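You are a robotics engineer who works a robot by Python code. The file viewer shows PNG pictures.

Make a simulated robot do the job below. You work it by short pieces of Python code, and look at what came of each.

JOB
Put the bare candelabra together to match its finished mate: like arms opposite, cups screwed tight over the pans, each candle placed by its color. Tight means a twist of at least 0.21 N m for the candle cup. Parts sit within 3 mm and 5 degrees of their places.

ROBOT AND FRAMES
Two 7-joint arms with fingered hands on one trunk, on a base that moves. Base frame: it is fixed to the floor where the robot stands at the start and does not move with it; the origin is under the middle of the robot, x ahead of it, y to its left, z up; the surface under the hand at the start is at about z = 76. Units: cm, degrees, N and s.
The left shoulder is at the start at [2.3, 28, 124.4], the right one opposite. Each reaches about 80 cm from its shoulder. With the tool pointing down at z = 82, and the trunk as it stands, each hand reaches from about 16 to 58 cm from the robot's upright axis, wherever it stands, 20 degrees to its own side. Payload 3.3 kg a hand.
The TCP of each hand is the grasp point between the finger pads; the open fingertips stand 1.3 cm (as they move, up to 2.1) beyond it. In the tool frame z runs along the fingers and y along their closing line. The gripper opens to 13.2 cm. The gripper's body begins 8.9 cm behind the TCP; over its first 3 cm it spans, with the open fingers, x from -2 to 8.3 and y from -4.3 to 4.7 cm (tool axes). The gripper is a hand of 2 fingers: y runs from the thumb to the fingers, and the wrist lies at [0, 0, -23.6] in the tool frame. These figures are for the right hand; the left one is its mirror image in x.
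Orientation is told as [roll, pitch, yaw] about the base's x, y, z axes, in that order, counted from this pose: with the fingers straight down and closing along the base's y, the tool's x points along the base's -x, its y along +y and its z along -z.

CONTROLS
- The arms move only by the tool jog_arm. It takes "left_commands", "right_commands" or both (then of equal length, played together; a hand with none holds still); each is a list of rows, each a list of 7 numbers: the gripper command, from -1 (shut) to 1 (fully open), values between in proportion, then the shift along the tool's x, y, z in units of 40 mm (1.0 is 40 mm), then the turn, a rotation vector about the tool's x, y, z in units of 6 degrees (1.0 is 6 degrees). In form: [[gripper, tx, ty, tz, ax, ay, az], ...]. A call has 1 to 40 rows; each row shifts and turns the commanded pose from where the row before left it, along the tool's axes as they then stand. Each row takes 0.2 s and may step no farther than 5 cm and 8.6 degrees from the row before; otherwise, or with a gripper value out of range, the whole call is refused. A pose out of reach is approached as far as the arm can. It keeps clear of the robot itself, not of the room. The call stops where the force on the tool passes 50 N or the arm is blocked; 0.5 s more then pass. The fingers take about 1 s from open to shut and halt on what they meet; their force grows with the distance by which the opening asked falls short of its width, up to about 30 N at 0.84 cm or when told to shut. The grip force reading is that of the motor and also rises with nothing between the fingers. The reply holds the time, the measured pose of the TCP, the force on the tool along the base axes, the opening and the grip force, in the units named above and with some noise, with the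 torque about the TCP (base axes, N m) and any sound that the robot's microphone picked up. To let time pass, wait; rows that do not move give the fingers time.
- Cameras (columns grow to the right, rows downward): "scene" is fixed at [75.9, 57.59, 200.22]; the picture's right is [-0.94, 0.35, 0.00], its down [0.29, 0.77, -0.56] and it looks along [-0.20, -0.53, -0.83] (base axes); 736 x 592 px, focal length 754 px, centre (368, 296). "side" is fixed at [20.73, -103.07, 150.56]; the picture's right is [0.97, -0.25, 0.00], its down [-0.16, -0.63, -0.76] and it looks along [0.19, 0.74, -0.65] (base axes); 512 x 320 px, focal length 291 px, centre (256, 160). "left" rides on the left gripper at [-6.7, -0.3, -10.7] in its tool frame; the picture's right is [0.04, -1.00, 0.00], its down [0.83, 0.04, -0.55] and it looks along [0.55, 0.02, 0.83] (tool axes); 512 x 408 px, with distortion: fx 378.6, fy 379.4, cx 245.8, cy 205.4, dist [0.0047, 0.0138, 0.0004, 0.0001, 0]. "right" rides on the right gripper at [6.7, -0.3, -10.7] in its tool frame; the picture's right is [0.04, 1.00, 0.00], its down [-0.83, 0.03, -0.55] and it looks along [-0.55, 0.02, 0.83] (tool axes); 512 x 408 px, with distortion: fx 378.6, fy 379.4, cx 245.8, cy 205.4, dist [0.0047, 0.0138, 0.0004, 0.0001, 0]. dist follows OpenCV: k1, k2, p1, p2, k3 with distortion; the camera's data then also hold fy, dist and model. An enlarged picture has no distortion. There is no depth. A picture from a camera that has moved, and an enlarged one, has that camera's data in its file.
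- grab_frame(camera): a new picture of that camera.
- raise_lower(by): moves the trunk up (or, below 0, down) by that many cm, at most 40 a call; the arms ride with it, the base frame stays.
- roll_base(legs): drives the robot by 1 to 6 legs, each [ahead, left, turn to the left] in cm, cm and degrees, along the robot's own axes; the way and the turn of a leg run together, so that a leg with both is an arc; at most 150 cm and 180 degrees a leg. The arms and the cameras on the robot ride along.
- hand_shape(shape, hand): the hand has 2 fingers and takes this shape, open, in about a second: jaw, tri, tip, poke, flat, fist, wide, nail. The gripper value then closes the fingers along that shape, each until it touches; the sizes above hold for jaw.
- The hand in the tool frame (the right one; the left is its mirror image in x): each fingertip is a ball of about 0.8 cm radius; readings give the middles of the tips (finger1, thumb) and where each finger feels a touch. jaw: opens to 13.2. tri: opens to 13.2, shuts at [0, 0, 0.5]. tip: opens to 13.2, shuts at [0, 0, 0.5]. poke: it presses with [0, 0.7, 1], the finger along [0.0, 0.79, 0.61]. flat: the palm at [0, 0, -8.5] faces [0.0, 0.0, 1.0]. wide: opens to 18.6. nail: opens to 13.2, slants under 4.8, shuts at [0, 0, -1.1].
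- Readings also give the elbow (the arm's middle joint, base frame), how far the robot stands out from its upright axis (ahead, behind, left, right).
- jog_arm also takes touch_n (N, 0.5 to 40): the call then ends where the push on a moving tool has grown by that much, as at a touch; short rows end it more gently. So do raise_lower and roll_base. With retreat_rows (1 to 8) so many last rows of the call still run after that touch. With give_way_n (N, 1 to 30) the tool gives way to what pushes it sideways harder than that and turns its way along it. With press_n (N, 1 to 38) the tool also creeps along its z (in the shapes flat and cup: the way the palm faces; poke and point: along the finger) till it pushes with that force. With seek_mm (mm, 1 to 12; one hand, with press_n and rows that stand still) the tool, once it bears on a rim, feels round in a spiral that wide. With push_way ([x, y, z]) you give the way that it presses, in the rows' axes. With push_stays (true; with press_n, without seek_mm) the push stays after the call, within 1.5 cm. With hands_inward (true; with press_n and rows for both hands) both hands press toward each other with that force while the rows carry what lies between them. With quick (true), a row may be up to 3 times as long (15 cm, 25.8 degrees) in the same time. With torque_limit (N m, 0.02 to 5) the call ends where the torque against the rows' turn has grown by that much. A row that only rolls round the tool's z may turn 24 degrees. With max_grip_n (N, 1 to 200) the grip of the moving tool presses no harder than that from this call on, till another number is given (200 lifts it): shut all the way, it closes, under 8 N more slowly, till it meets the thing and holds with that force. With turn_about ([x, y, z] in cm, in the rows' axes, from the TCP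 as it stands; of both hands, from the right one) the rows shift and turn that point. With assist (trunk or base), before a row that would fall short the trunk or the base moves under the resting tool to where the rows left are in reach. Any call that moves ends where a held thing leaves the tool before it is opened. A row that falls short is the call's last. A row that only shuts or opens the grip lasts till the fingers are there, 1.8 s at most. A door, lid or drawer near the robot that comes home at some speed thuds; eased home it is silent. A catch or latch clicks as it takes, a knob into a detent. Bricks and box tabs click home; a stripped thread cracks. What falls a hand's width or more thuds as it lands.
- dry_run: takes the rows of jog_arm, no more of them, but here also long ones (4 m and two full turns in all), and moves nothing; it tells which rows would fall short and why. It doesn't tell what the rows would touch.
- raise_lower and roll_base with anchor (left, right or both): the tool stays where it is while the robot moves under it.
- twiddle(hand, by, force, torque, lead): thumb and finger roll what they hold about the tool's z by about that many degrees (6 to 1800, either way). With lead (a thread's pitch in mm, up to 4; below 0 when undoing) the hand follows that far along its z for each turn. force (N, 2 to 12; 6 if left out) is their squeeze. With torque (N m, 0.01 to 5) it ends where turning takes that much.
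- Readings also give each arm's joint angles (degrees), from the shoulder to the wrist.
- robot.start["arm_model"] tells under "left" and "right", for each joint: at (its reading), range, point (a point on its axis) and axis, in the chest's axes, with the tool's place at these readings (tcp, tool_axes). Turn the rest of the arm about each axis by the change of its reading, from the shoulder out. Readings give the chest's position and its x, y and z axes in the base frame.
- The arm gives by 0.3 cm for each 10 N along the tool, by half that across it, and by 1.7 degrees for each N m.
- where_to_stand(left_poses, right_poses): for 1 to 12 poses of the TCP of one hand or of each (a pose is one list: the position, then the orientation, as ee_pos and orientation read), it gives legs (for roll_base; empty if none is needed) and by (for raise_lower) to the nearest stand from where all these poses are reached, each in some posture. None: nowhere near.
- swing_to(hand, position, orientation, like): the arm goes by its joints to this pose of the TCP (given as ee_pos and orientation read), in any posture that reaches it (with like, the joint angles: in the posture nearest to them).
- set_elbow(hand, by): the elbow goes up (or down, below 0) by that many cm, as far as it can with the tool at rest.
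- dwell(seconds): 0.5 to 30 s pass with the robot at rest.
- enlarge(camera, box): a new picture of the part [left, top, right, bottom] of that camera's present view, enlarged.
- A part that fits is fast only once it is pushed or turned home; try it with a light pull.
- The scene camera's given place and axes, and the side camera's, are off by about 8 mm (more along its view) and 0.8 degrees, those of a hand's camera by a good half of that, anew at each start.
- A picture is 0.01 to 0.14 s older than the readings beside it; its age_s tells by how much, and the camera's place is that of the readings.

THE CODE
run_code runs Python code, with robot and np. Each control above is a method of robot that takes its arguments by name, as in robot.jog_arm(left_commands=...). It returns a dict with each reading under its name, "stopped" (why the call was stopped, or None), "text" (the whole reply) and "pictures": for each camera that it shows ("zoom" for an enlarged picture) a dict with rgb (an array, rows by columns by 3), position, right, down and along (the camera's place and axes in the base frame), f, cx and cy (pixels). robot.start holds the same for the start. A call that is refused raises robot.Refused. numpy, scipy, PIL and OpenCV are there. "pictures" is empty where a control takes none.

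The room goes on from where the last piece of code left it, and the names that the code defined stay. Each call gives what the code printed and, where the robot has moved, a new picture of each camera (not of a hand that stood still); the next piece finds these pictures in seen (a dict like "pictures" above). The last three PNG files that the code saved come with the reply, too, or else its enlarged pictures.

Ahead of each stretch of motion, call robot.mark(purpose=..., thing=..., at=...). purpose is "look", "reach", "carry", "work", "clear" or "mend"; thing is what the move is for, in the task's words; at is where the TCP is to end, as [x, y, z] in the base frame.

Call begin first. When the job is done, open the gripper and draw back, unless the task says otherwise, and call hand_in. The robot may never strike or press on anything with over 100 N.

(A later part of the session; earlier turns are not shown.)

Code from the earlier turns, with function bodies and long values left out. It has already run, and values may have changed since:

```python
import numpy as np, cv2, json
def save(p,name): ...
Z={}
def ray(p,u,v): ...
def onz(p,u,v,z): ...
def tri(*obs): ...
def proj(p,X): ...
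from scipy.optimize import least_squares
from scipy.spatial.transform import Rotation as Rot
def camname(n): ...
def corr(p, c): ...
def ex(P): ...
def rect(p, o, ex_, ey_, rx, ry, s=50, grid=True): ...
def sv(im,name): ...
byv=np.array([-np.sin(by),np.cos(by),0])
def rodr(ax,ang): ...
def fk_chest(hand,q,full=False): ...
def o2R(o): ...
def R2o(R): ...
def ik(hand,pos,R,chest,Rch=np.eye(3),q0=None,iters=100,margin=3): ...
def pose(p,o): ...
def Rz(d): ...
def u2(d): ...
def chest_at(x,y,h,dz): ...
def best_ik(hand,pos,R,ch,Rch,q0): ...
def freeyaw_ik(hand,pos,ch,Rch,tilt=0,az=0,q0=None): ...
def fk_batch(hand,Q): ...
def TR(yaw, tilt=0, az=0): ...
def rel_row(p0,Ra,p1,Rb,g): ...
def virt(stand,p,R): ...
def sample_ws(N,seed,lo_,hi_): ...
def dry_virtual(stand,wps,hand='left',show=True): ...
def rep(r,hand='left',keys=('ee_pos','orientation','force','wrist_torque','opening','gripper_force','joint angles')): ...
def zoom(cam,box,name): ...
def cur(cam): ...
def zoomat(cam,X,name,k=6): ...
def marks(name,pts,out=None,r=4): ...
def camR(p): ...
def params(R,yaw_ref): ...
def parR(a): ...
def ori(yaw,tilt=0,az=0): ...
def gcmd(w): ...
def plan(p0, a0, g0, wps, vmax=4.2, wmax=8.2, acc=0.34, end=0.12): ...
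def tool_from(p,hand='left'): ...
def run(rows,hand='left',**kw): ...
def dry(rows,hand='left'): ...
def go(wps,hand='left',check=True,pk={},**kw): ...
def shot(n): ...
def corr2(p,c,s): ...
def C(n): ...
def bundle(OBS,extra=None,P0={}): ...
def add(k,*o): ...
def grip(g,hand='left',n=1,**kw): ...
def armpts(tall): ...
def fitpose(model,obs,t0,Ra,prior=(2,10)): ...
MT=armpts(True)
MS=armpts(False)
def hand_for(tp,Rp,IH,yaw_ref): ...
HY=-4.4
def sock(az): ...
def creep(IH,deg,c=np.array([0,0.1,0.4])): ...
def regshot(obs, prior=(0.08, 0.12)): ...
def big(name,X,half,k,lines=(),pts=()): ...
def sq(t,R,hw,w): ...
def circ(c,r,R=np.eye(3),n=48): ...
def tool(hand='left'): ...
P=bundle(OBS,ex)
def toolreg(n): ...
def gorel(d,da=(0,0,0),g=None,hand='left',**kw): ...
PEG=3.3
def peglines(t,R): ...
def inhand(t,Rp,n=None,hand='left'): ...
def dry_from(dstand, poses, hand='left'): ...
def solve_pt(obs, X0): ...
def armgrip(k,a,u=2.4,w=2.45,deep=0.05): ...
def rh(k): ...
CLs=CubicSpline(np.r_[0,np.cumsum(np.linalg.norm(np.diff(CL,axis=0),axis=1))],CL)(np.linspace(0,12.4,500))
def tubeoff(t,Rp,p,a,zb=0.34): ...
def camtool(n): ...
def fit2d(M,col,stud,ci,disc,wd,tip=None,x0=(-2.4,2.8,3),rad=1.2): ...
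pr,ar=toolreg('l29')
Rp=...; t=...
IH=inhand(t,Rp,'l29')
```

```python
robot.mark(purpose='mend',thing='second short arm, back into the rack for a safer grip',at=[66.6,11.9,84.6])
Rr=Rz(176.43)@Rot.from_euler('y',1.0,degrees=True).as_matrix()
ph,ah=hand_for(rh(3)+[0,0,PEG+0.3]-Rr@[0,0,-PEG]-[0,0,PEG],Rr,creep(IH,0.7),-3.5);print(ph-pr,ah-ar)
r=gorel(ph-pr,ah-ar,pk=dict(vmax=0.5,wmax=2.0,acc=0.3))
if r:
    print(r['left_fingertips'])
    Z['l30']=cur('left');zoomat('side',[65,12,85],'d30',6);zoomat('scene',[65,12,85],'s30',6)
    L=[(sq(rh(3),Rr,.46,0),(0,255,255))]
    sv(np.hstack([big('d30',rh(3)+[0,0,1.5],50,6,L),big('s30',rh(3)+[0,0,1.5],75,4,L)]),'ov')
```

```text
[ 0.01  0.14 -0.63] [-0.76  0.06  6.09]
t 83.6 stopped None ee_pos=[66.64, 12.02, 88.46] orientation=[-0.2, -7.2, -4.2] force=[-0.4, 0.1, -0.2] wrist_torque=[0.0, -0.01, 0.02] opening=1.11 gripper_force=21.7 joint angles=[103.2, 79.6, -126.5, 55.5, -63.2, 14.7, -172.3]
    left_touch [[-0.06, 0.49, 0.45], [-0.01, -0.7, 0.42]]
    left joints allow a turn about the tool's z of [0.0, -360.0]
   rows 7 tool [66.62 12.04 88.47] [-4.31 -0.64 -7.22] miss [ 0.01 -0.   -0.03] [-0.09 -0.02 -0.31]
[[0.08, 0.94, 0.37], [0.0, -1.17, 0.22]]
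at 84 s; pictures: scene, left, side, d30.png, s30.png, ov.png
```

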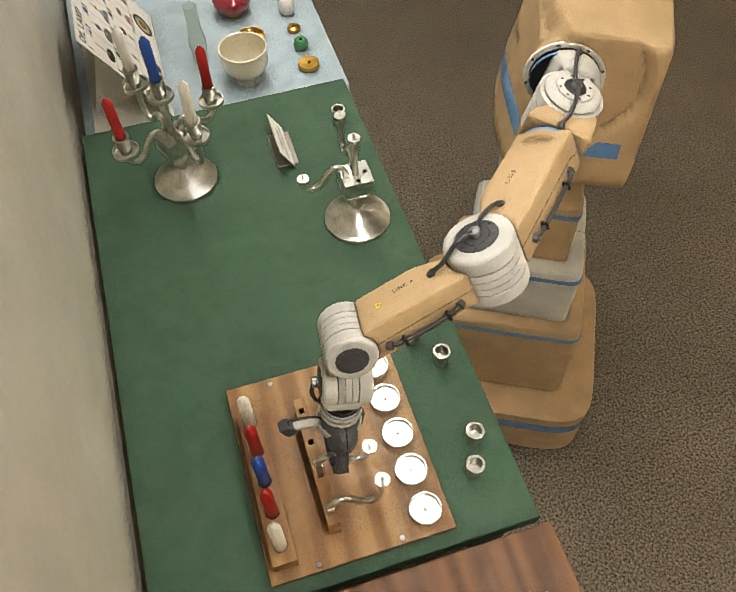

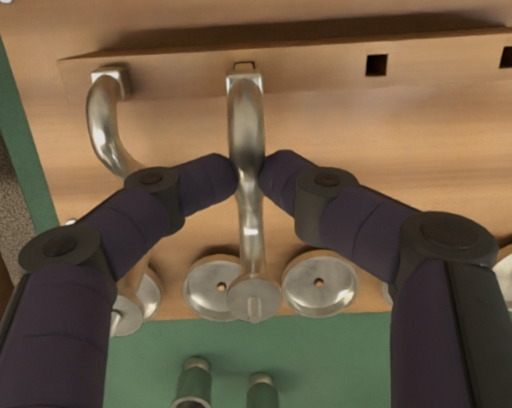

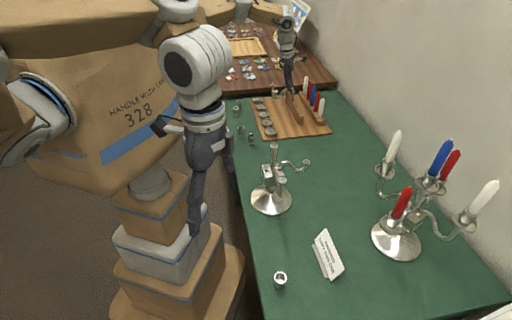

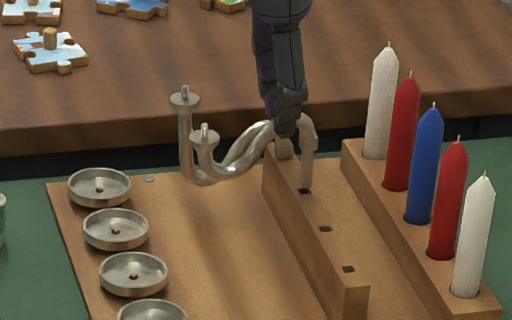

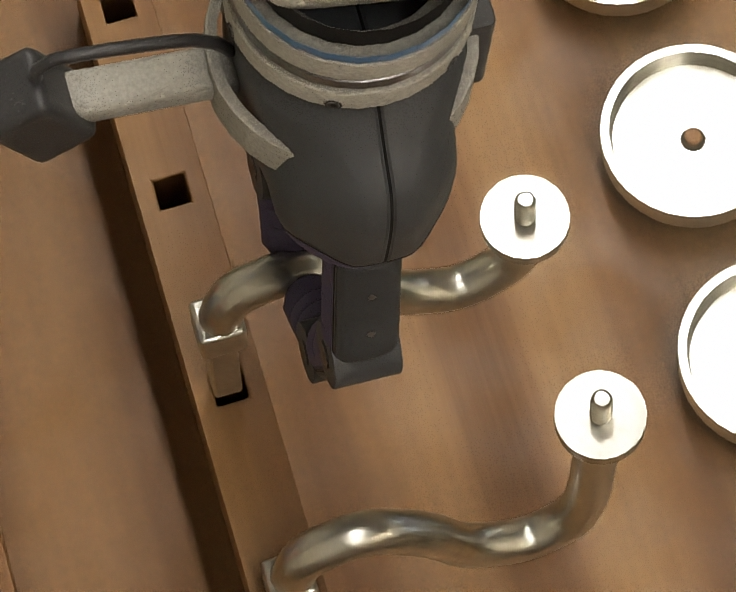

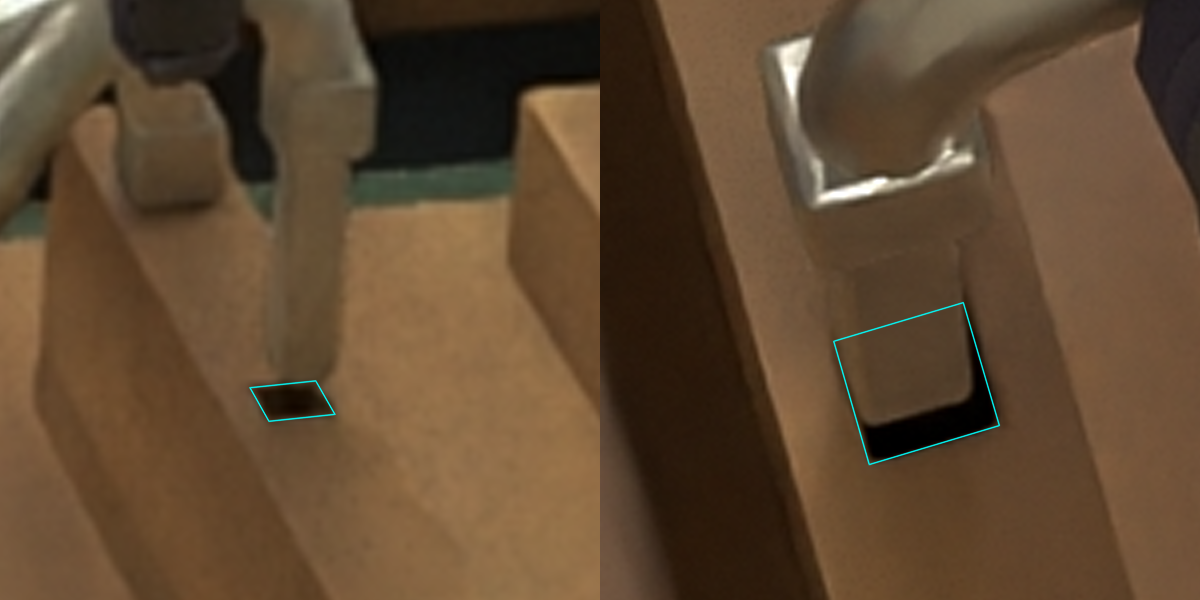

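```python
def tipoff(nd,ns,hole,dd,ds,ydir):
    hd=proj(C(nd),hole-0.46*ydir);hs=proj(C(ns),hole+0.46*ydir)
    X,e=solve_pt([(nd,hd[0]+dd[0],hd[1]+dd[1],-0.39*ydir),(ns,hs[0]+ds[0],hs[1]+ds[1],0.39*ydir)],hole);print('  tip off',X-hole,e);return X-hole
d=-tipoff('d30','s30',rh(3),(1.0,-6.8),(-4.25,-8),byv)
p0,a0=tool()
r=go([(p0+[d[0],d[1],d[2]+0.15],None),(p0+[d[0],d[1],d[2]-PEG-0.05],None)],pk=dict(vmax=0.55,acc=0.3),touch_n=4,check=False);print(r['left_fingertips'])
zoomat('side',[65,12,85],'d31',6);zoomat('scene',[65,12,85],'s31',6)
```

```text
tip off [0.07 0.03 0.55] [0.08 0.   0.03 0.  ]
t 86.0 stopped None ee_pos=[66.64, 11.92, 84.79] orientation=[-0.2, -7.2, -4.2] force=[2.0, 0.0, 1.3] wrist_torque=[0.0, -0.05, 0.02] opening=1.15 gripper_force=22.1 joint angles=[92.7, 77.3, -126.9, 54.3, -52.8, 18.6, -167.3]
    left_touch [[-0.03, 0.53, 0.4], [-0.01, -0.68, 0.42]]
    left joints allow a turn about the tool's z of [10.0, -360.0]
   rows 11 tool [66.61 11.98 84.73] [-4.26 -0.65 -7.18] miss [ 0.06 -0.03  0.16] [ 0.05 -0.01  0.03]
[[0.08, 0.94, 0.37], [0.0, -1.17, 0.22]]
at 86 s; pictures: scene, left, side, d31.png, s31.png
```

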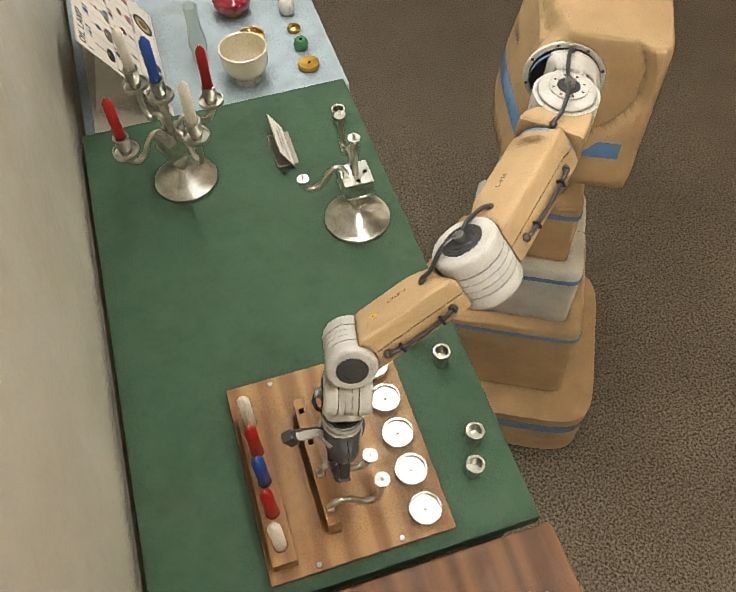

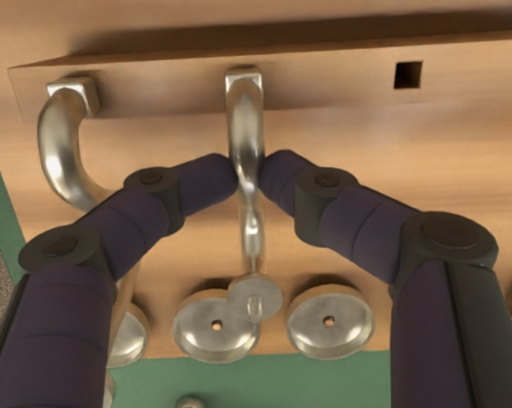

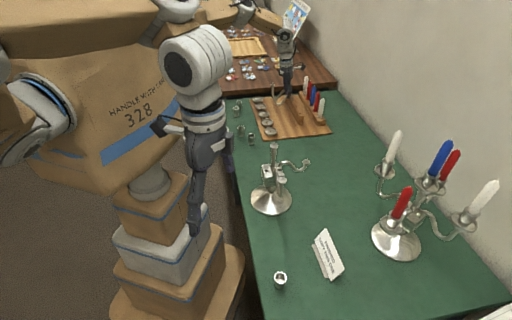

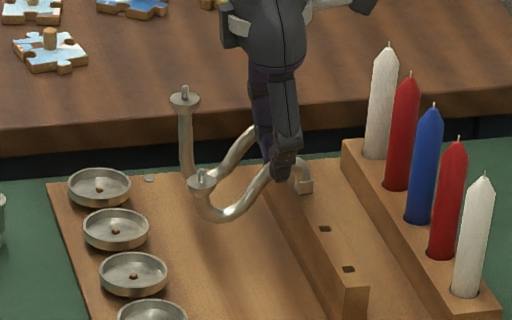

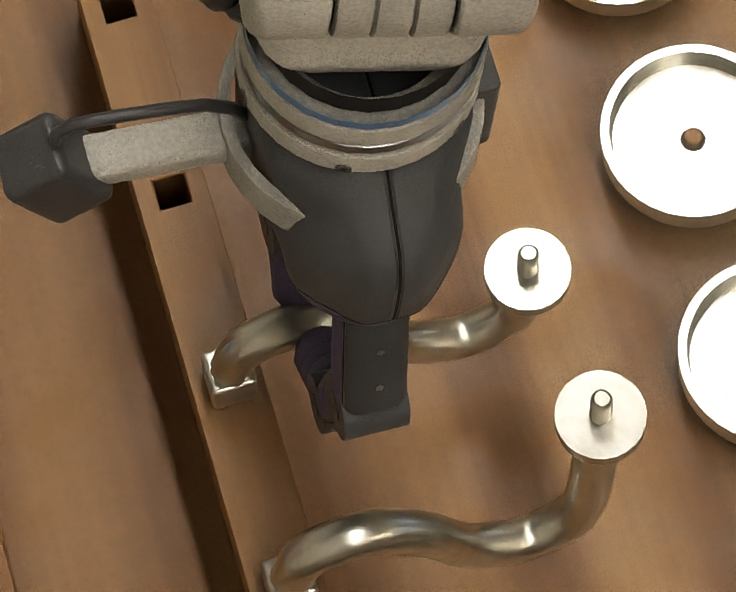

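```python
Z['l31']=cur('left')
zoom('left',[365,40,451,108],'l31_h2');zoom('left',[195,265,375,365],'l31_p')
sv(np.hstack([Z[k]['rgb'] for k in ['l31_h2','l31_p']]).astype(np.uint8),'cmp')
```

```text
at 86 s; pictures: l31_h2.png, l31_p.png, cmp.png
```

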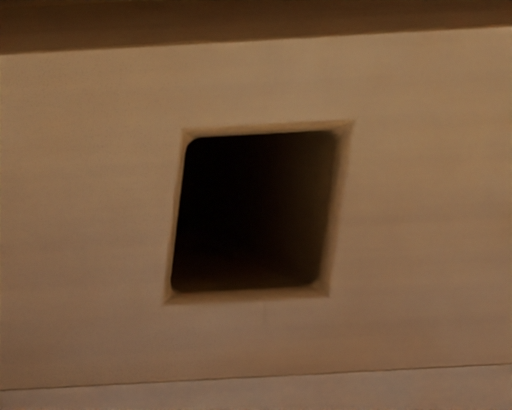

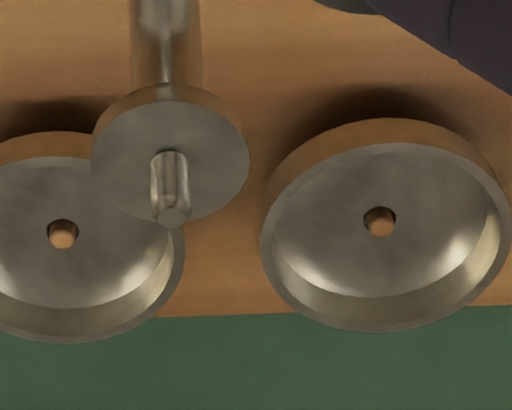

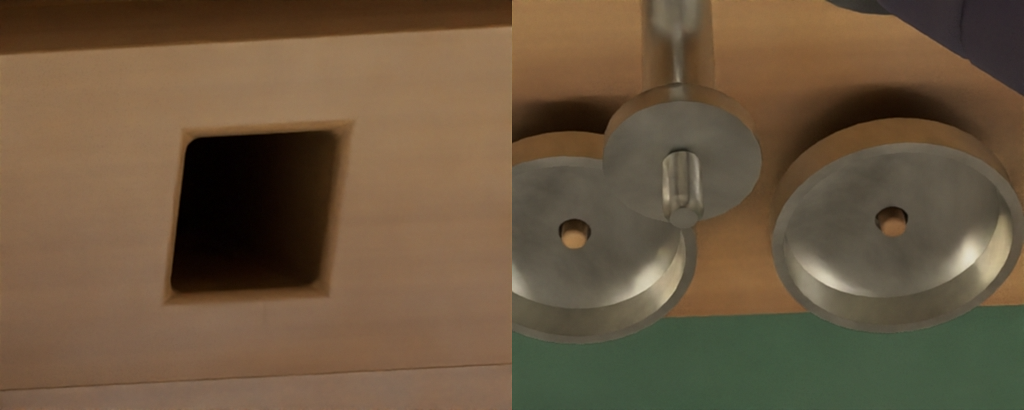

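```python
regshot([(rh(2),'l31_h2',258,212,3),(P['pan3'],'l31_p',381,223,3),(P['pan4'],'l31_p',63,236,3)])
pr,ar=toolreg('l31');print(pr,ar)
Rsag=Rz(176.43)@Rot.from_euler('y',2.2,degrees=True).as_matrix()
tubeoff(rh(3),Rsag,pr,ar,zb=0.3)
def slopegrip(k,a,u=3.5,deep=0.12):
    i=np.argmin(np.abs(CLs[:330,0]-u));tn=CLs[i+3]-CLs[i-3];tn/=np.linalg.norm(tn);n=np.array([tn[1],-tn[0]])
    b=CLs[i]+deep*n
    return rh(k)+Rsag@np.array([b[0],0,b[1]])-parR(a)@np.array([0,0.0,0.4])
a3=ori(-3.2,12,-3.57);g3=slopegrip(3,a3);tubeoff(rh(3),Rsag,g3,a3,zb=0.4);print(g3-pr)
r=grip(gcmd(2.2))
r=gorel(g3-pr,a3-ar,g=gcmd(2.2),pk=dict(vmax=1.0,wmax=3))
r=grip(-1,max_grip_n=12);print(r['left_fingertips'])
Z['l32']=cur('left');zoom('left',[160,110,330,245],'l32_a')
```

```text
shot l31 [-0.04 -0.02  0.04 -0.01 -0.03 -0.11] res [ 0.4  0.3 -0.3  0.1 -1.1 -0.6]
[66.54 12.02 84.7 ] [-4.41 -0.59 -7.23]
  ball line in part [ 2.47 -0.09  2.71] nearest [2.4  2.54] tube minus balls (tool axes) [-0.06 -0.09  0.18]
  ball line in part [ 3.41 -0.03  1.47] nearest [3.5  1.54] tube minus balls (tool axes) [ 0.08 -0.03 -0.09]
[-0.94  0.   -1.18]
t 87.3 stopped None ee_pos=[66.55, 11.9, 84.51] orientation=[-0.2, -7.2, -4.2] force=[0.3, -0.5, 1.0] wrist_torque=[0.01, 0.02, 0.02] opening=2.1 gripper_force=0.0 joint angles=[92.4, 77.1, -126.9, 54.2, -52.6, 18.8, -167.2]
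    left_mean force [0.37, 0.0, 1.0]
    right_mean force [0.13, 0.05, 0.13]
    left joints allow a turn about the tool's z of [10.0, -360.0]
t 88.6 stopped None ee_pos=[65.57, 12.05, 83.5] orientation=[-0.4, -11.5, -3.2] force=[0.5, -0.1, -0.3] wrist_torque=[-0.04, 0.0, 0.0] opening=2.21 gripper_force=0.2 joint angles=[91.3, 84.2, -125.0, 65.2, -46.4, 11.0, -163.6]
    left joints allow a turn about the tool's z of [10.0, -340.0]
   rows 5 tool [65.57 12.01 83.46] [ -3.23  -1.01 -11.51] miss [-0.01  0.03  0.11] [-0.19 -0.19  0.39]
t 89.7 stopped None ee_pos=[65.63, 12.0, 83.37] orientation=[-0.4, -11.5, -3.2] force=[-0.1, 0.5, -0.3] wrist_torque=[0.0, -0.05, 0.02] opening=0.72 gripper_force=12.4 joint angles=[91.3, 84.1, -125.0, 65.2, -46.3, 11.1, -163.5]
    left_mean force [0.14, -0.02, 0.07]
    left_touch [[0.14, 0.57, 0.45], [0.04, -0.69, 0.29]]
    right_mean force [-0.08, -0.03, 0.13]
    left joints allow a turn about the tool's z of [10.0, -340.0]
[[0.0, 1.11, 0.51], [0.04, -1.19, 0.36]]
at 90 s; pictures: scene, left, side, l32_a.png
```

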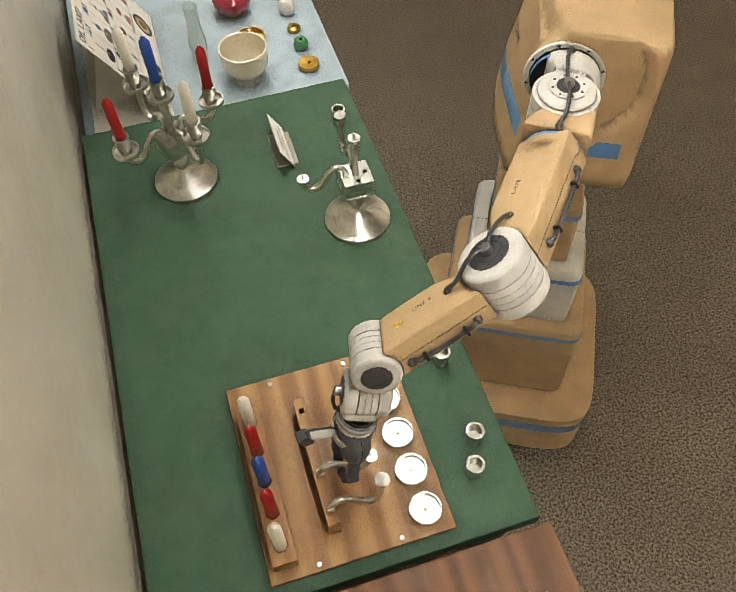

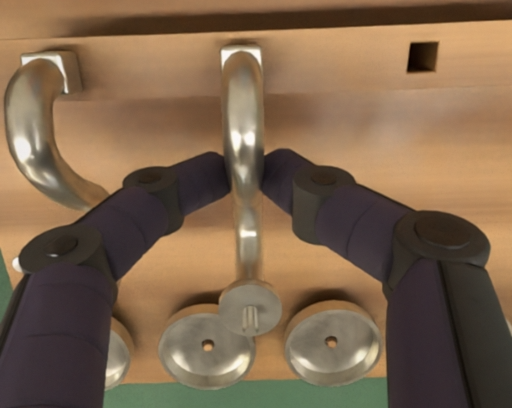

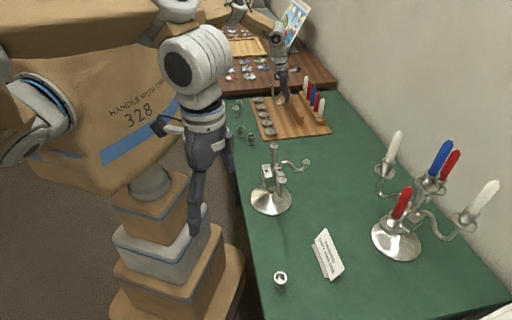

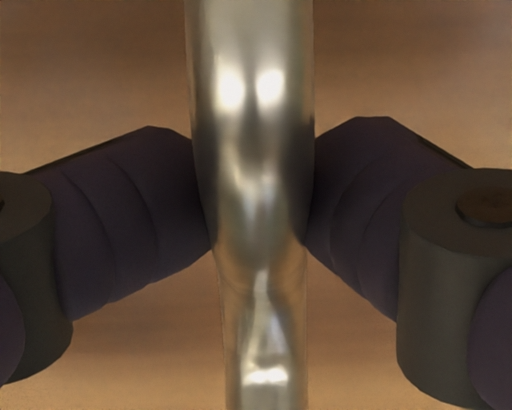

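```python
robot.mark(purpose='carry',thing='second short arm',at=[37.3,-41,91.7])
r=gorel([0,0,4.5],pk=dict(vmax=1.1,acc=0.25,end=0.1));print(r['left_fingertips'])
Z['l33']=cur('left')
zoom('left',[198,15,284,83],'l33_col');zoom('left',[208,280,294,348],'l33_stud');zoom('left',[345,15,431,83],'l33_h2');zoom('left',[275,265,361,333],'l33_p3')
sv(np.vstack([np.hstack([Z[k]['rgb'] for k in ks]) for ks in [['l33_col','l33_stud'],['l33_h2','l33_p3']]]).astype(np.uint8),'cmp')
zoomat('side',[65,12,87],'d33',6);zoomat('scene',[65,12,87],'s33',6)
```

```text
t 92.0 stopped None ee_pos=[65.59, 11.93, 87.91] orientation=[-0.4, -11.6, -3.3] force=[-0.2, -0.9, -1.0] wrist_torque=[-0.01, -0.01, -0.01] opening=0.68 gripper_force=11.8 joint angles=[100.0, 88.5, -118.2, 67.8, -60.6, 5.7, -169.4]
    left_touch [[0.13, 0.62, 0.41], [0.11, -0.62, 0.4]]
    left joints allow a turn about the tool's z of [0.0, -340.0]
   rows 9 tool [65.53 12.   87.87] [ -3.35  -1.03 -11.51] miss [-0.09  0.    0.03] [-0.07  0.04 -0.06]
[[0.0, 1.11, 0.51], [-0.04, -1.1, 0.44]]
at 92 s; pictures: scene, left, side, cmp.png, d33.png, s33.png
```

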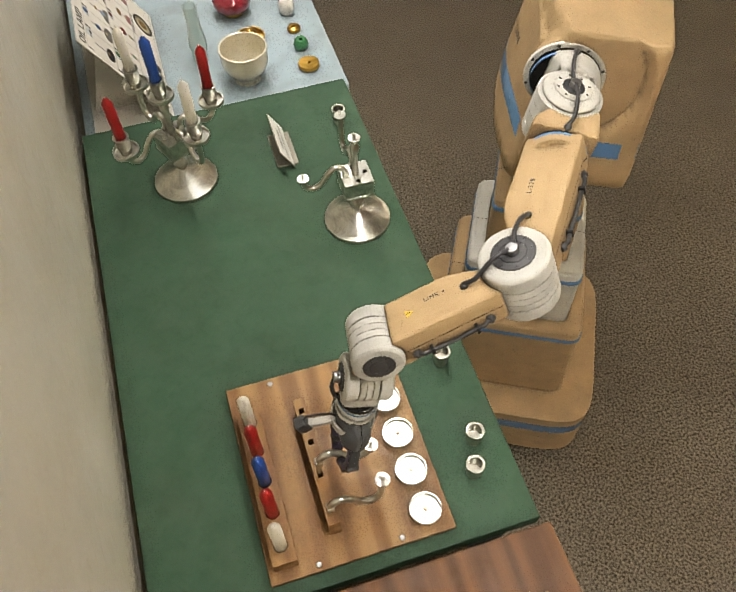

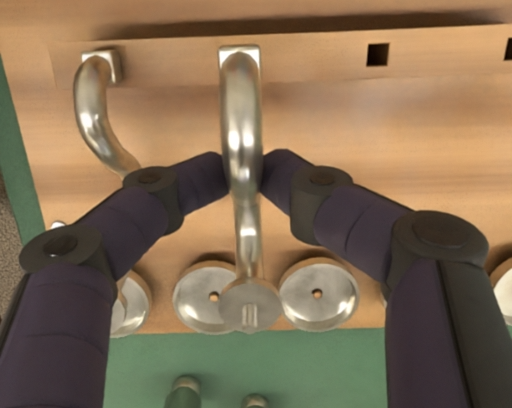

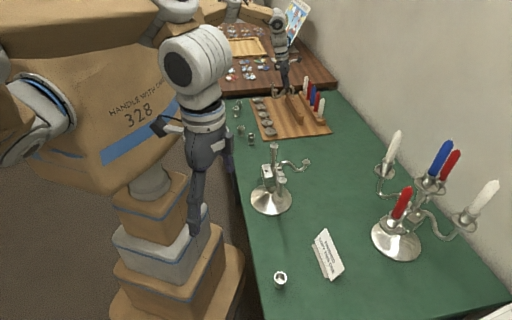

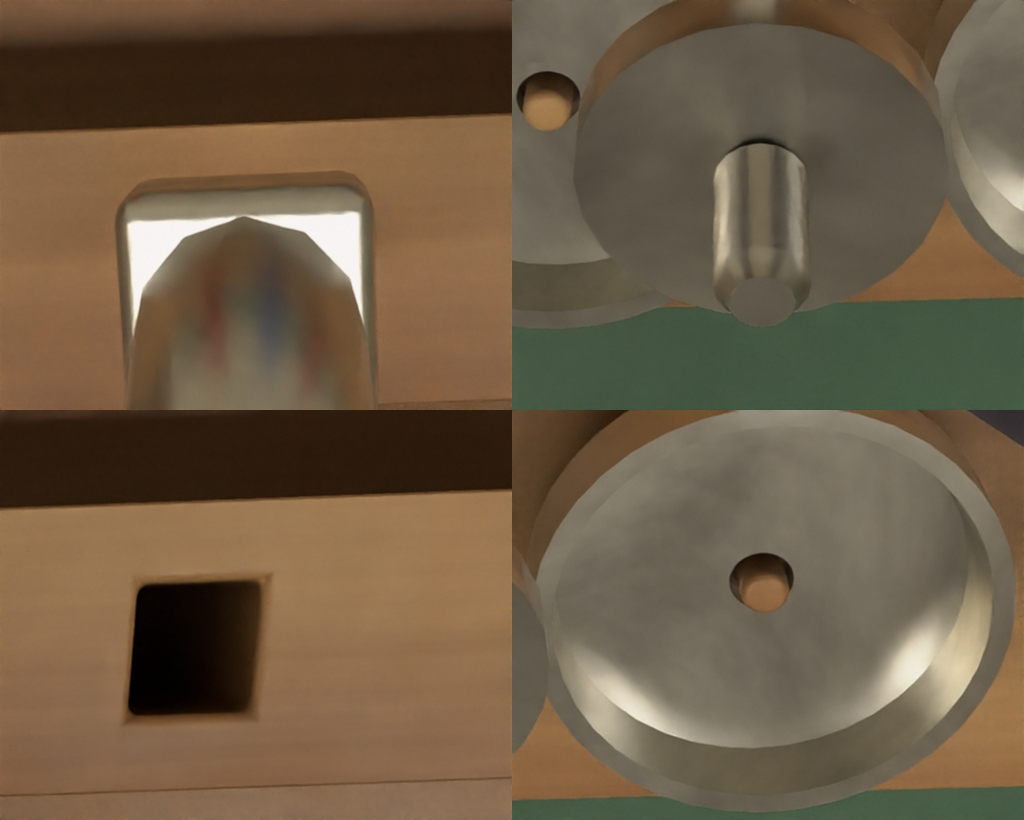

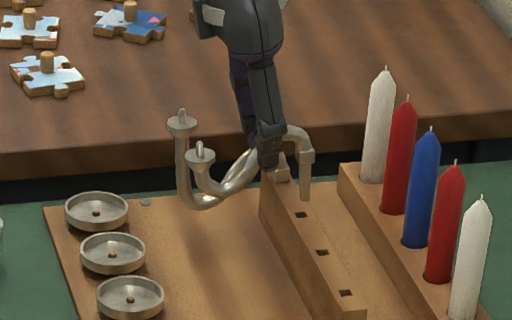

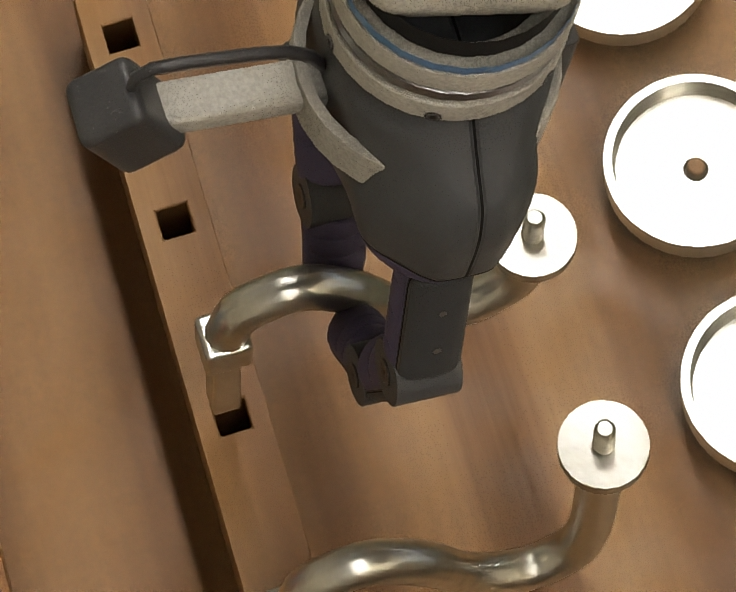

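```python
def shift_between(n1,n2,box):
    a=cv2.cvtColor(np.asarray(Z[n1]['rgb']).astype(np.uint8),cv2.COLOR_RGB2GRAY);b=cv2.cvtColor(np.asarray(Z[n2]['rgb']).astype(np.uint8),cv2.COLOR_RGB2GRAY)
    k=6;x0,y0,x1,y1=box;m=8
    T=cv2.resize(a[y0:y1,x0:x1],None,fx=k,fy=k,interpolation=cv2.INTER_CUBIC);I=cv2.resize(b[y0-m:y1+m,x0-m:x1+m],None,fx=k,fy=k,interpolation=cv2.INTER_CUBIC)
    res=cv2.matchTemplate(I,T,cv2.TM_CCOEFF_NORMED);_,v,_,l=cv2.minMaxLoc(res);return np.array(l)/k-m,round(v,2)
print(shift_between('l32','l33',(222,45,262,75)),shift_between('l32','l33',(235,295,265,330)))
regshot([(rh(2),'l33_h2',197,239,3),(P['pan3'],'l33_p3',251,177,6),(P['pan4'],'l33_stud',36,104,6)])
pr,ar=toolreg('l33');print(pr,ar)
PEG=3.25
for M in (MT,MS):
    for k in M:
        if k[0]=='p': M[k][2]=-PEG
t,Rp=fitpose(MS,[('ci-','l33_col',125,204),('ci+','l33_col',364,194),('tip','l33_stud',250,302,3),('disc','l33_stud',249,169,3),
  ('pi-','s33',215,414),('po-','s33',240,407),('ci-','s33',208,357),('ci+','s33',198,321),('co-','s33',246,346),('tip','s33',535,216),('pi+','d33',311,198),('po+','d33',301,199),('tip','d33',200,143),('disc','d33',199.5,156)],np.array([69.2,11.8,86.4]),Rz(176.4))
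tubeoff(t,Rp,pr,ar,zb=0.45);IH=inhand(t,Rp,'l33');print(IH)
s,Rs=sock(180)
ph,ah=hand_for(s+[0,0,PEG+0.7],Rs,creep(IH,1.0),-4);print(ph,ah)
p0,a0=tool()
wps=[((60,-5,91.5),None),((45,-22,95.5),ah),(ph+[-1.2,6.5,1.2],ah),(ph+[-0.5,1.3,0.5],ah),(ph+[-0.15,0,0],ah)]
rows,Y=plan(p0,a0,-1,wps,vmax=3.6,wmax=7,acc=0.22,end=0.08);print(len(rows),dry(rows))
```

```text
(array([-2.,  1.]), 0.96) (array([-0.33, -2.  ]), 0.83)
  shot l33 [ 0.08 -0.07  0.06 -0.02 -0.02 -0.04] res [ 0.5 -0.3 -0.1  0.2 -0.9  0. ]
[65.56 12.01 87.88] [ -3.39  -1.01 -11.48]
  res [('ci-', 'l33_col', [4.1, 10.3]), ('ci+', 'l33_col', [-3.4, 10.5]), ('tip', 'l33_stud', [1.3, 2.1]), ('disc', 'l33_stud', [0.6, 10.5]), ('pi-', 's33', [-3.8, 1.2]), ('po-', 's33', [-1.7, 0.6]), ('ci-', 's33', [-1.6, 1.4]), ('ci+', 's33', [-3.2, -1.9]), ('co-', 's33', [2.4, 0.8]), ('tip', 's33', [-1.9, 1.6]), ('pi+', 'd33', [-0.7, 3.1]), ('po+', 'd33', [0.1, 3.6]), ('tip', 'd33', [-0.5, 0.6]), ('disc', 'd33', [0.4, 0.1])]
  pose [69.06 11.77 86.39] ypr [176.74   4.52   0.15]
  ball line in part [ 3.32 -0.06  1.32] nearest [3.54 1.5 ] tube minus balls (tool axes) [ 0.19 -0.06 -0.21]
(array([-3.14, -0.02,  2.17]), array([[ 0.99, -0.  , -0.12],
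       [-0.  , -1.  , -0.  ],
       [-0.12,  0.  , -0.99]]))
[ 37.48 -40.94  95.62] [-4.53 -0.66 -5.97]
23 every row is in reach
at 92 s; pictures: scene, side
```

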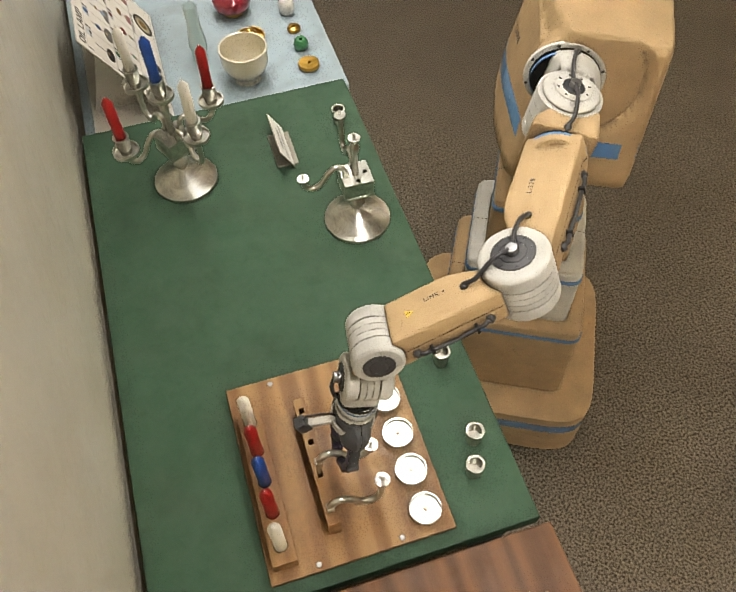

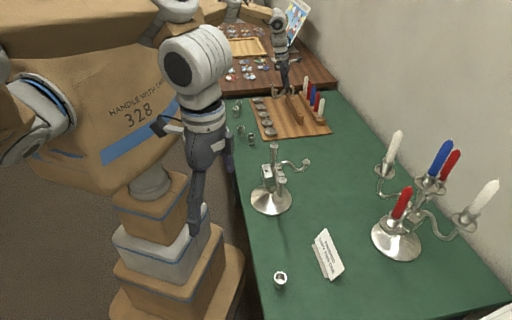

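```python
r=go(wps,pk=dict(vmax=3.6,wmax=7,acc=0.22,end=0.08),max_grip_n=8);print(r['left_fingertips'])
Z['l34']=cur('left')
zoom('left',[198,15,284,83],'l34_col');zoom('left',[208,280,294,348],'l34_stud')
sv(np.hstack([Z['l34_col']['rgb'],Z['l34_stud']['rgb']]).astype(np.uint8),'cmp')
zoomat('side',[38,-41,93],'d34',6);zoomat('scene',[38,-41,93],'s34',6)
```

```text
t 97.6 stopped None ee_pos=[37.54, -41.09, 95.49] orientation=[-0.1, -6.2, -4.4] force=[0.0, 0.1, -1.5] wrist_torque=[-0.01, -0.01, 0.0] opening=0.66 gripper_force=7.7 joint angles=[111.8, 4.4, -111.7, 115.4, -67.8, 6.0, -43.2]
    left_touch [[0.02, 0.62, 0.39], [-0.02, -0.66, 0.38]]
    left joints allow a turn about the tool's z of [130.0, -220.0]
   rows 23 tool [ 37.47 -41.02  95.5 ] [-4.42 -0.6  -6.25] miss [ 0.14 -0.08 -0.13] [ 0.11  0.06 -0.28]
[[0.0, 1.11, 0.51], [0.03, -1.14, 0.52]]
at 98 s; pictures: scene, left, side, cmp.png, d34.png, s34.png
```

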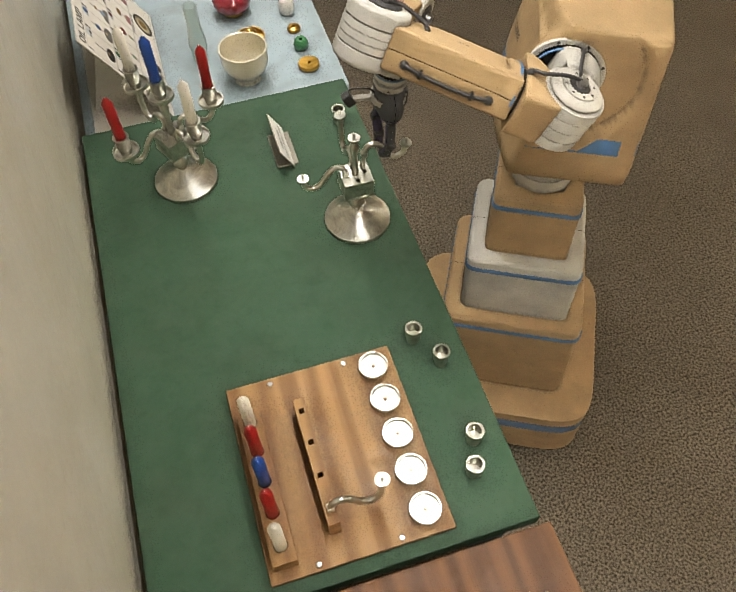

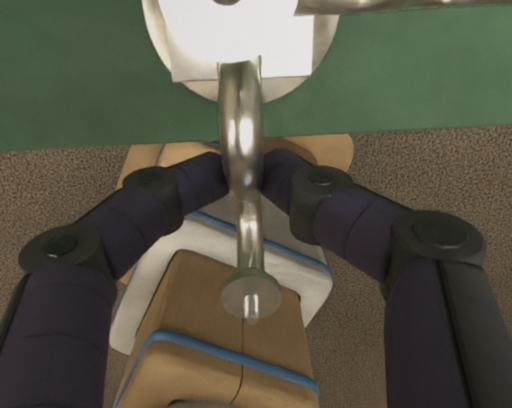

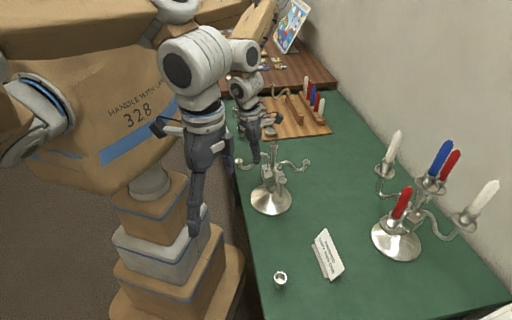

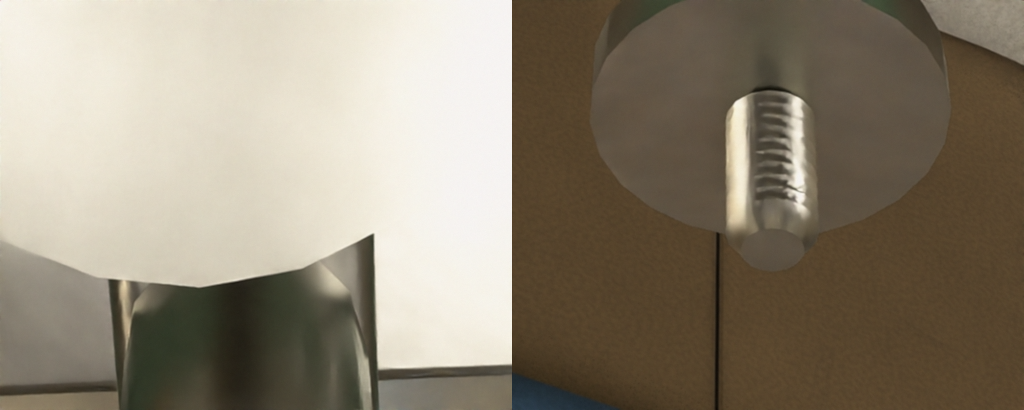

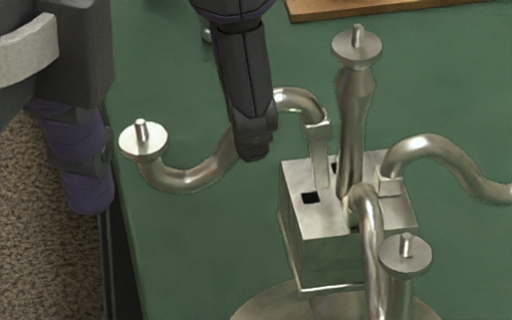

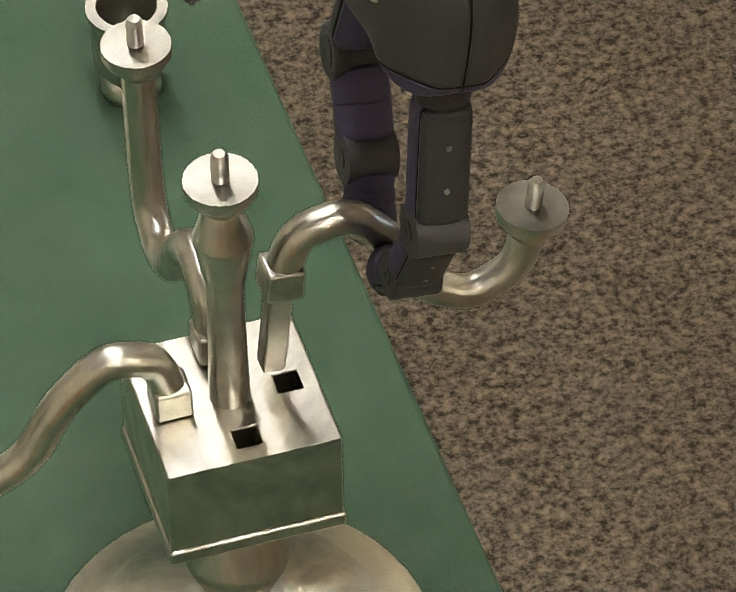

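```python
p0,a0=tool();R_=parR(a0)
t,Rp=fitpose(MS,[('ci-','s34',271,280),('co-','s34',303,274),('bi-','s34',272,302),('bo-','s34',303,296),('pi-','s34',264,373),('po-','s34',285,368),('tip','s34',536,180),('disc','s34',532,204),
 ('ci+','d34',330,124),('co+','d34',310,127),('bi+','d34',330,137),('bo+','d34',311,140),('pi+','d34',329,187),('po+','d34',316,189),('tip','d34',140,122),('disc','d34',143,139)],p0+R_@IH[0],R_@IH[1],prior=(5,30))
print('tip-hole',t+Rp@[0,0,-PEG]-s)
IH=inhand(t,Rp)
ph,ah=hand_for(s+[0,0,PEG+0.35],Rs,creep(IH,0.5),-4);print(ph-p0,ah-a0)
r=go([(ph,ah)],pk=dict(vmax=0.5,wmax=2.0,acc=0.3,end=0.1));print(r['left_fingertips'])
Z['l35']=cur('left')
zoomat('side',[38,-41,93],'d35',6);zoomat('scene',[38,-41,93],'s35',6)
L=[(sq(s,Rs,.46,0),(0,255,255))]
sv(np.hstack([big('d35',s+[0,0,1.5],50,6,L),big('s35',s+[0,0,1.5],75,4,L)]),'ov')
```

```text
res [('ci-', 's34', [-0.3, -0.9]), ('co-', 's34', [1.3, -0.5]), ('bi-', 's34', [-4.1, 1.4]), ('bo-', 's34', [-1.7, 1.8]), ('pi-', 's34', [-0.7, -0.6]), ('po-', 's34', [0.2, 0.6]), ('tip', 's34', [0.5, -0.8]), ('disc', 's34', [0.2, -0.3]), ('ci+', 'd34', [-1.3, -2.1]), ('co+', 'd34', [-3.9, -0.5]), ('bi+', 'd34', [0.2, 1.3]), ('bo+', 'd34', [-3.2, 2.9]), ('pi+', 'd34', [1.3, -0.9]), ('po+', 'd34', [-0.2, 0.2]), ('tip', 'd34', [0.2, 0.1]), ('disc', 'd34', [0.3, -0.4])]
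  pose [ 41.01 -41.25  94.12] ypr [176.92   6.17   0.86]
tip-hole [ 0.52 -0.09  0.98]
[ 0.    0.06 -0.24] [-1.31  1.23  6.6 ]
t 99.3 stopped None ee_pos=[37.53, -41.03, 95.18] orientation=[0.7, 0.2, -5.7] force=[0.1, -0.1, -1.5] wrist_torque=[0.0, 0.0, 0.0] opening=0.66 gripper_force=7.9 joint angles=[110.2, 7.8, -112.1, 110.6, -65.7, 11.9, -51.9]
    left_touch [[0.13, 0.64, 0.5], [0.07, -0.57, 0.4]]
    left joints allow a turn about the tool's z of [130.0, -230.0]
   rows 7 tool [ 37.54 -41.01  95.21] [-5.65  0.68  0.18] miss [ 0.07 -0.06 -0.05] [ 0.07  0.06 -0.17]
[[0.0, 1.11, 0.51], [0.03, -1.14, 0.52]]
at 99 s; pictures: scene, left, side, d35.png, s35.png, ov.png
```

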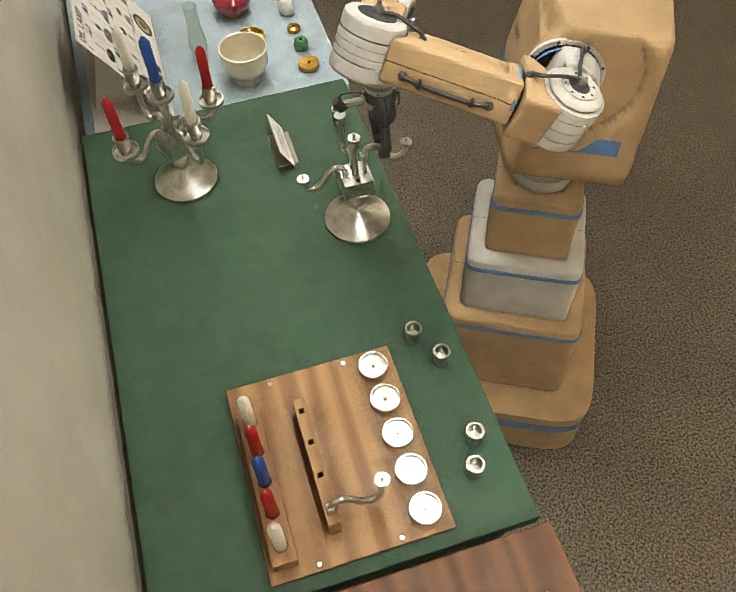

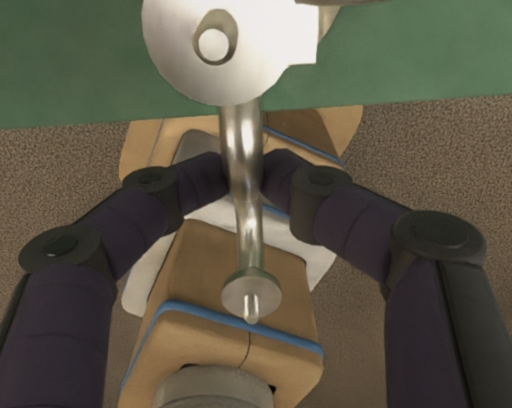

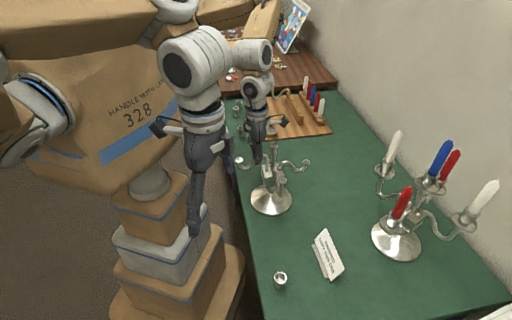

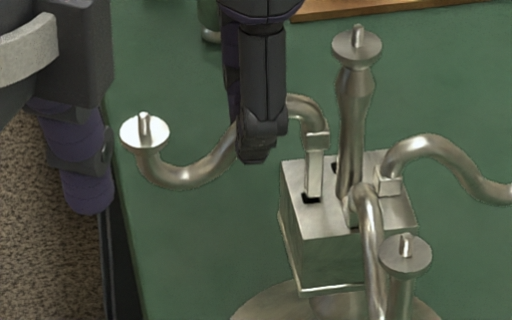

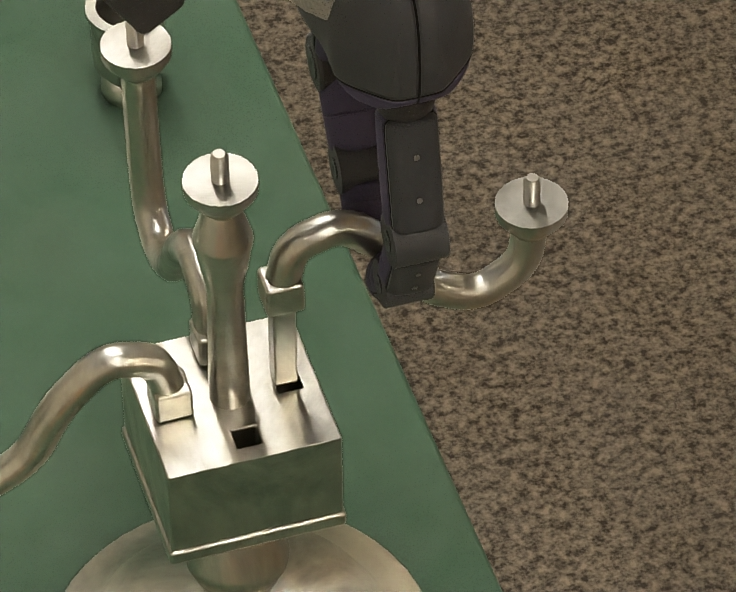

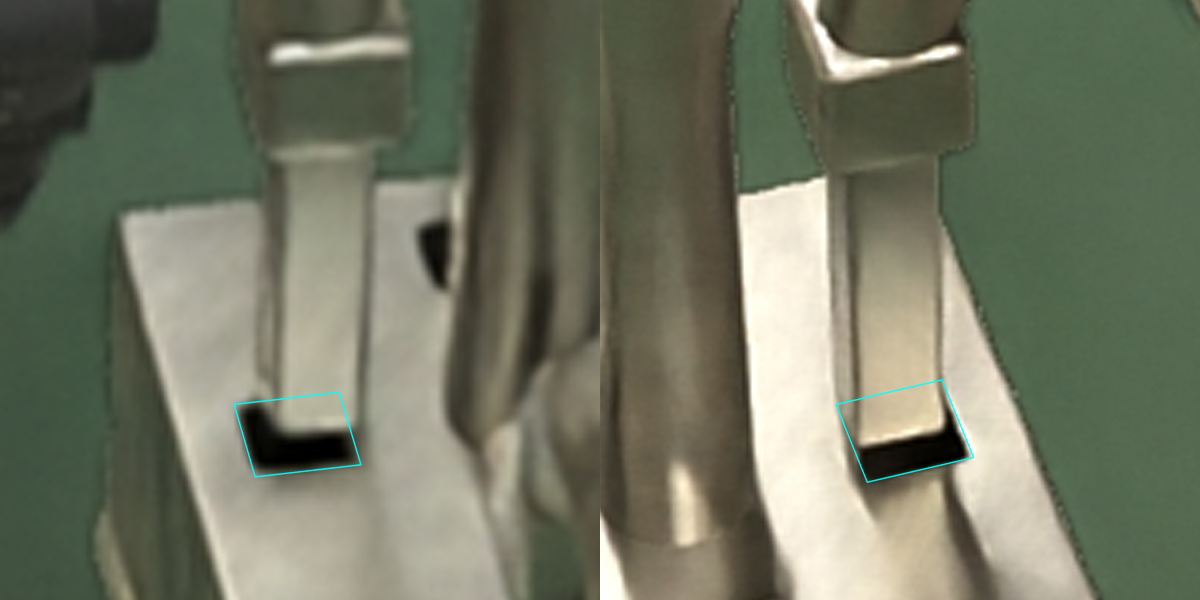

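```python
p0,a0=tool();R_=parR(a0)
t,Rp=fitpose(MS,[('ci-','s35',272,291),('co-','s35',303,285),('pi-','s35',276,386),('po-','s35',297,380),('tip','s35',531,177),('disc','s35',531,202),
 ('ci+','d35',329,133),('co+','d35',307,135),('pi+','d35',321,197),('po+','d35',308,198),('tip','d35',144,115),('disc','d35',144,131)],p0+R_@IH[0],R_@IH[1],prior=(5,30))
print('tip-hole',t+Rp@[0,0,-PEG]-s)
off=tipoff('d35','s35',s,(2.2,-6.5),(-4.5,-8),u2(HY+90))
t=s+off-Rp@[0,0,-PEG];IH=inhand(t,Rp)
ph,ah=hand_for(s+[0,0,PEG+0.12],Rs,IH,-4);print(ph-p0,ah-a0)
r=go([(ph,ah),(ph-[0,0,PEG+0.2],ah)],pk=dict(vmax=0.5,wmax=1.0,acc=0.3),touch_n=3,check=False);print(r['left_fingertips'])
zoomat('side',[38,-41,93],'d36',6);zoomat('scene',[38,-41,93],'s36',6)
sv(np.hstack([big('d36',s+[0,0,1.5],50,6),big('s36',s+[0,0,1.5],75,4)]),'ov')
```

```text
res [('ci-', 's35', [-3.5, 1.5]), ('co-', 's35', [-0.6, 0.0]), ('pi-', 's35', [-0.2, -1.1]), ('po-', 's35', [0.9, -0.0]), ('tip', 's35', [1.2, 0.1]), ('disc', 's35', [0.5, -0.4]), ('ci+', 'd35', [0.2, 0.0]), ('co+', 'd35', [-0.5, 0.5]), ('pi+', 'd35', [0.6, -1.1]), ('po+', 'd35', [-1.0, -0.4]), ('tip', 'd35', [-0.3, 0.2]), ('disc', 'd35', [0.5, 0.8])]
  pose [ 40.93 -41.26  93.51] ypr [175.26   0.26  -0.85]
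tip-hole [0.12 0.02 0.35]
  tip off [0.13 0.   0.36] [ 0.14  0.01  0.09 -0.01]
[-0.1   0.05 -0.22] [ 0.33 -0.83  0.32]
t 102.0 stopped None ee_pos=[37.66, -41.07, 91.61] orientation=[-0.3, 0.7, -5.4] force=[2.7, -0.8, -0.5] wrist_torque=[0.01, -0.01, 0.01] opening=0.7 gripper_force=7.8 joint angles=[105.4, 7.4, -116.0, 109.6, -62.0, 6.0, -52.7]
    left_touch [[0.21, 0.44, 0.17], [0.13, -0.53, 0.11]]
    left joints allow a turn about the tool's z of [130.0, -230.0]
   rows 12 tool [ 37.58 -41.    91.57] [-5.39 -0.26  0.7 ] miss [ 0.15 -0.04  0.03] [-0.06 -0.11  0.19]
[[0.0, 0.96, 0.29], [0.01, -1.12, 0.36]]
at 102 s; pictures: scene, left, side, d36.png, s36.png, ov.png
```

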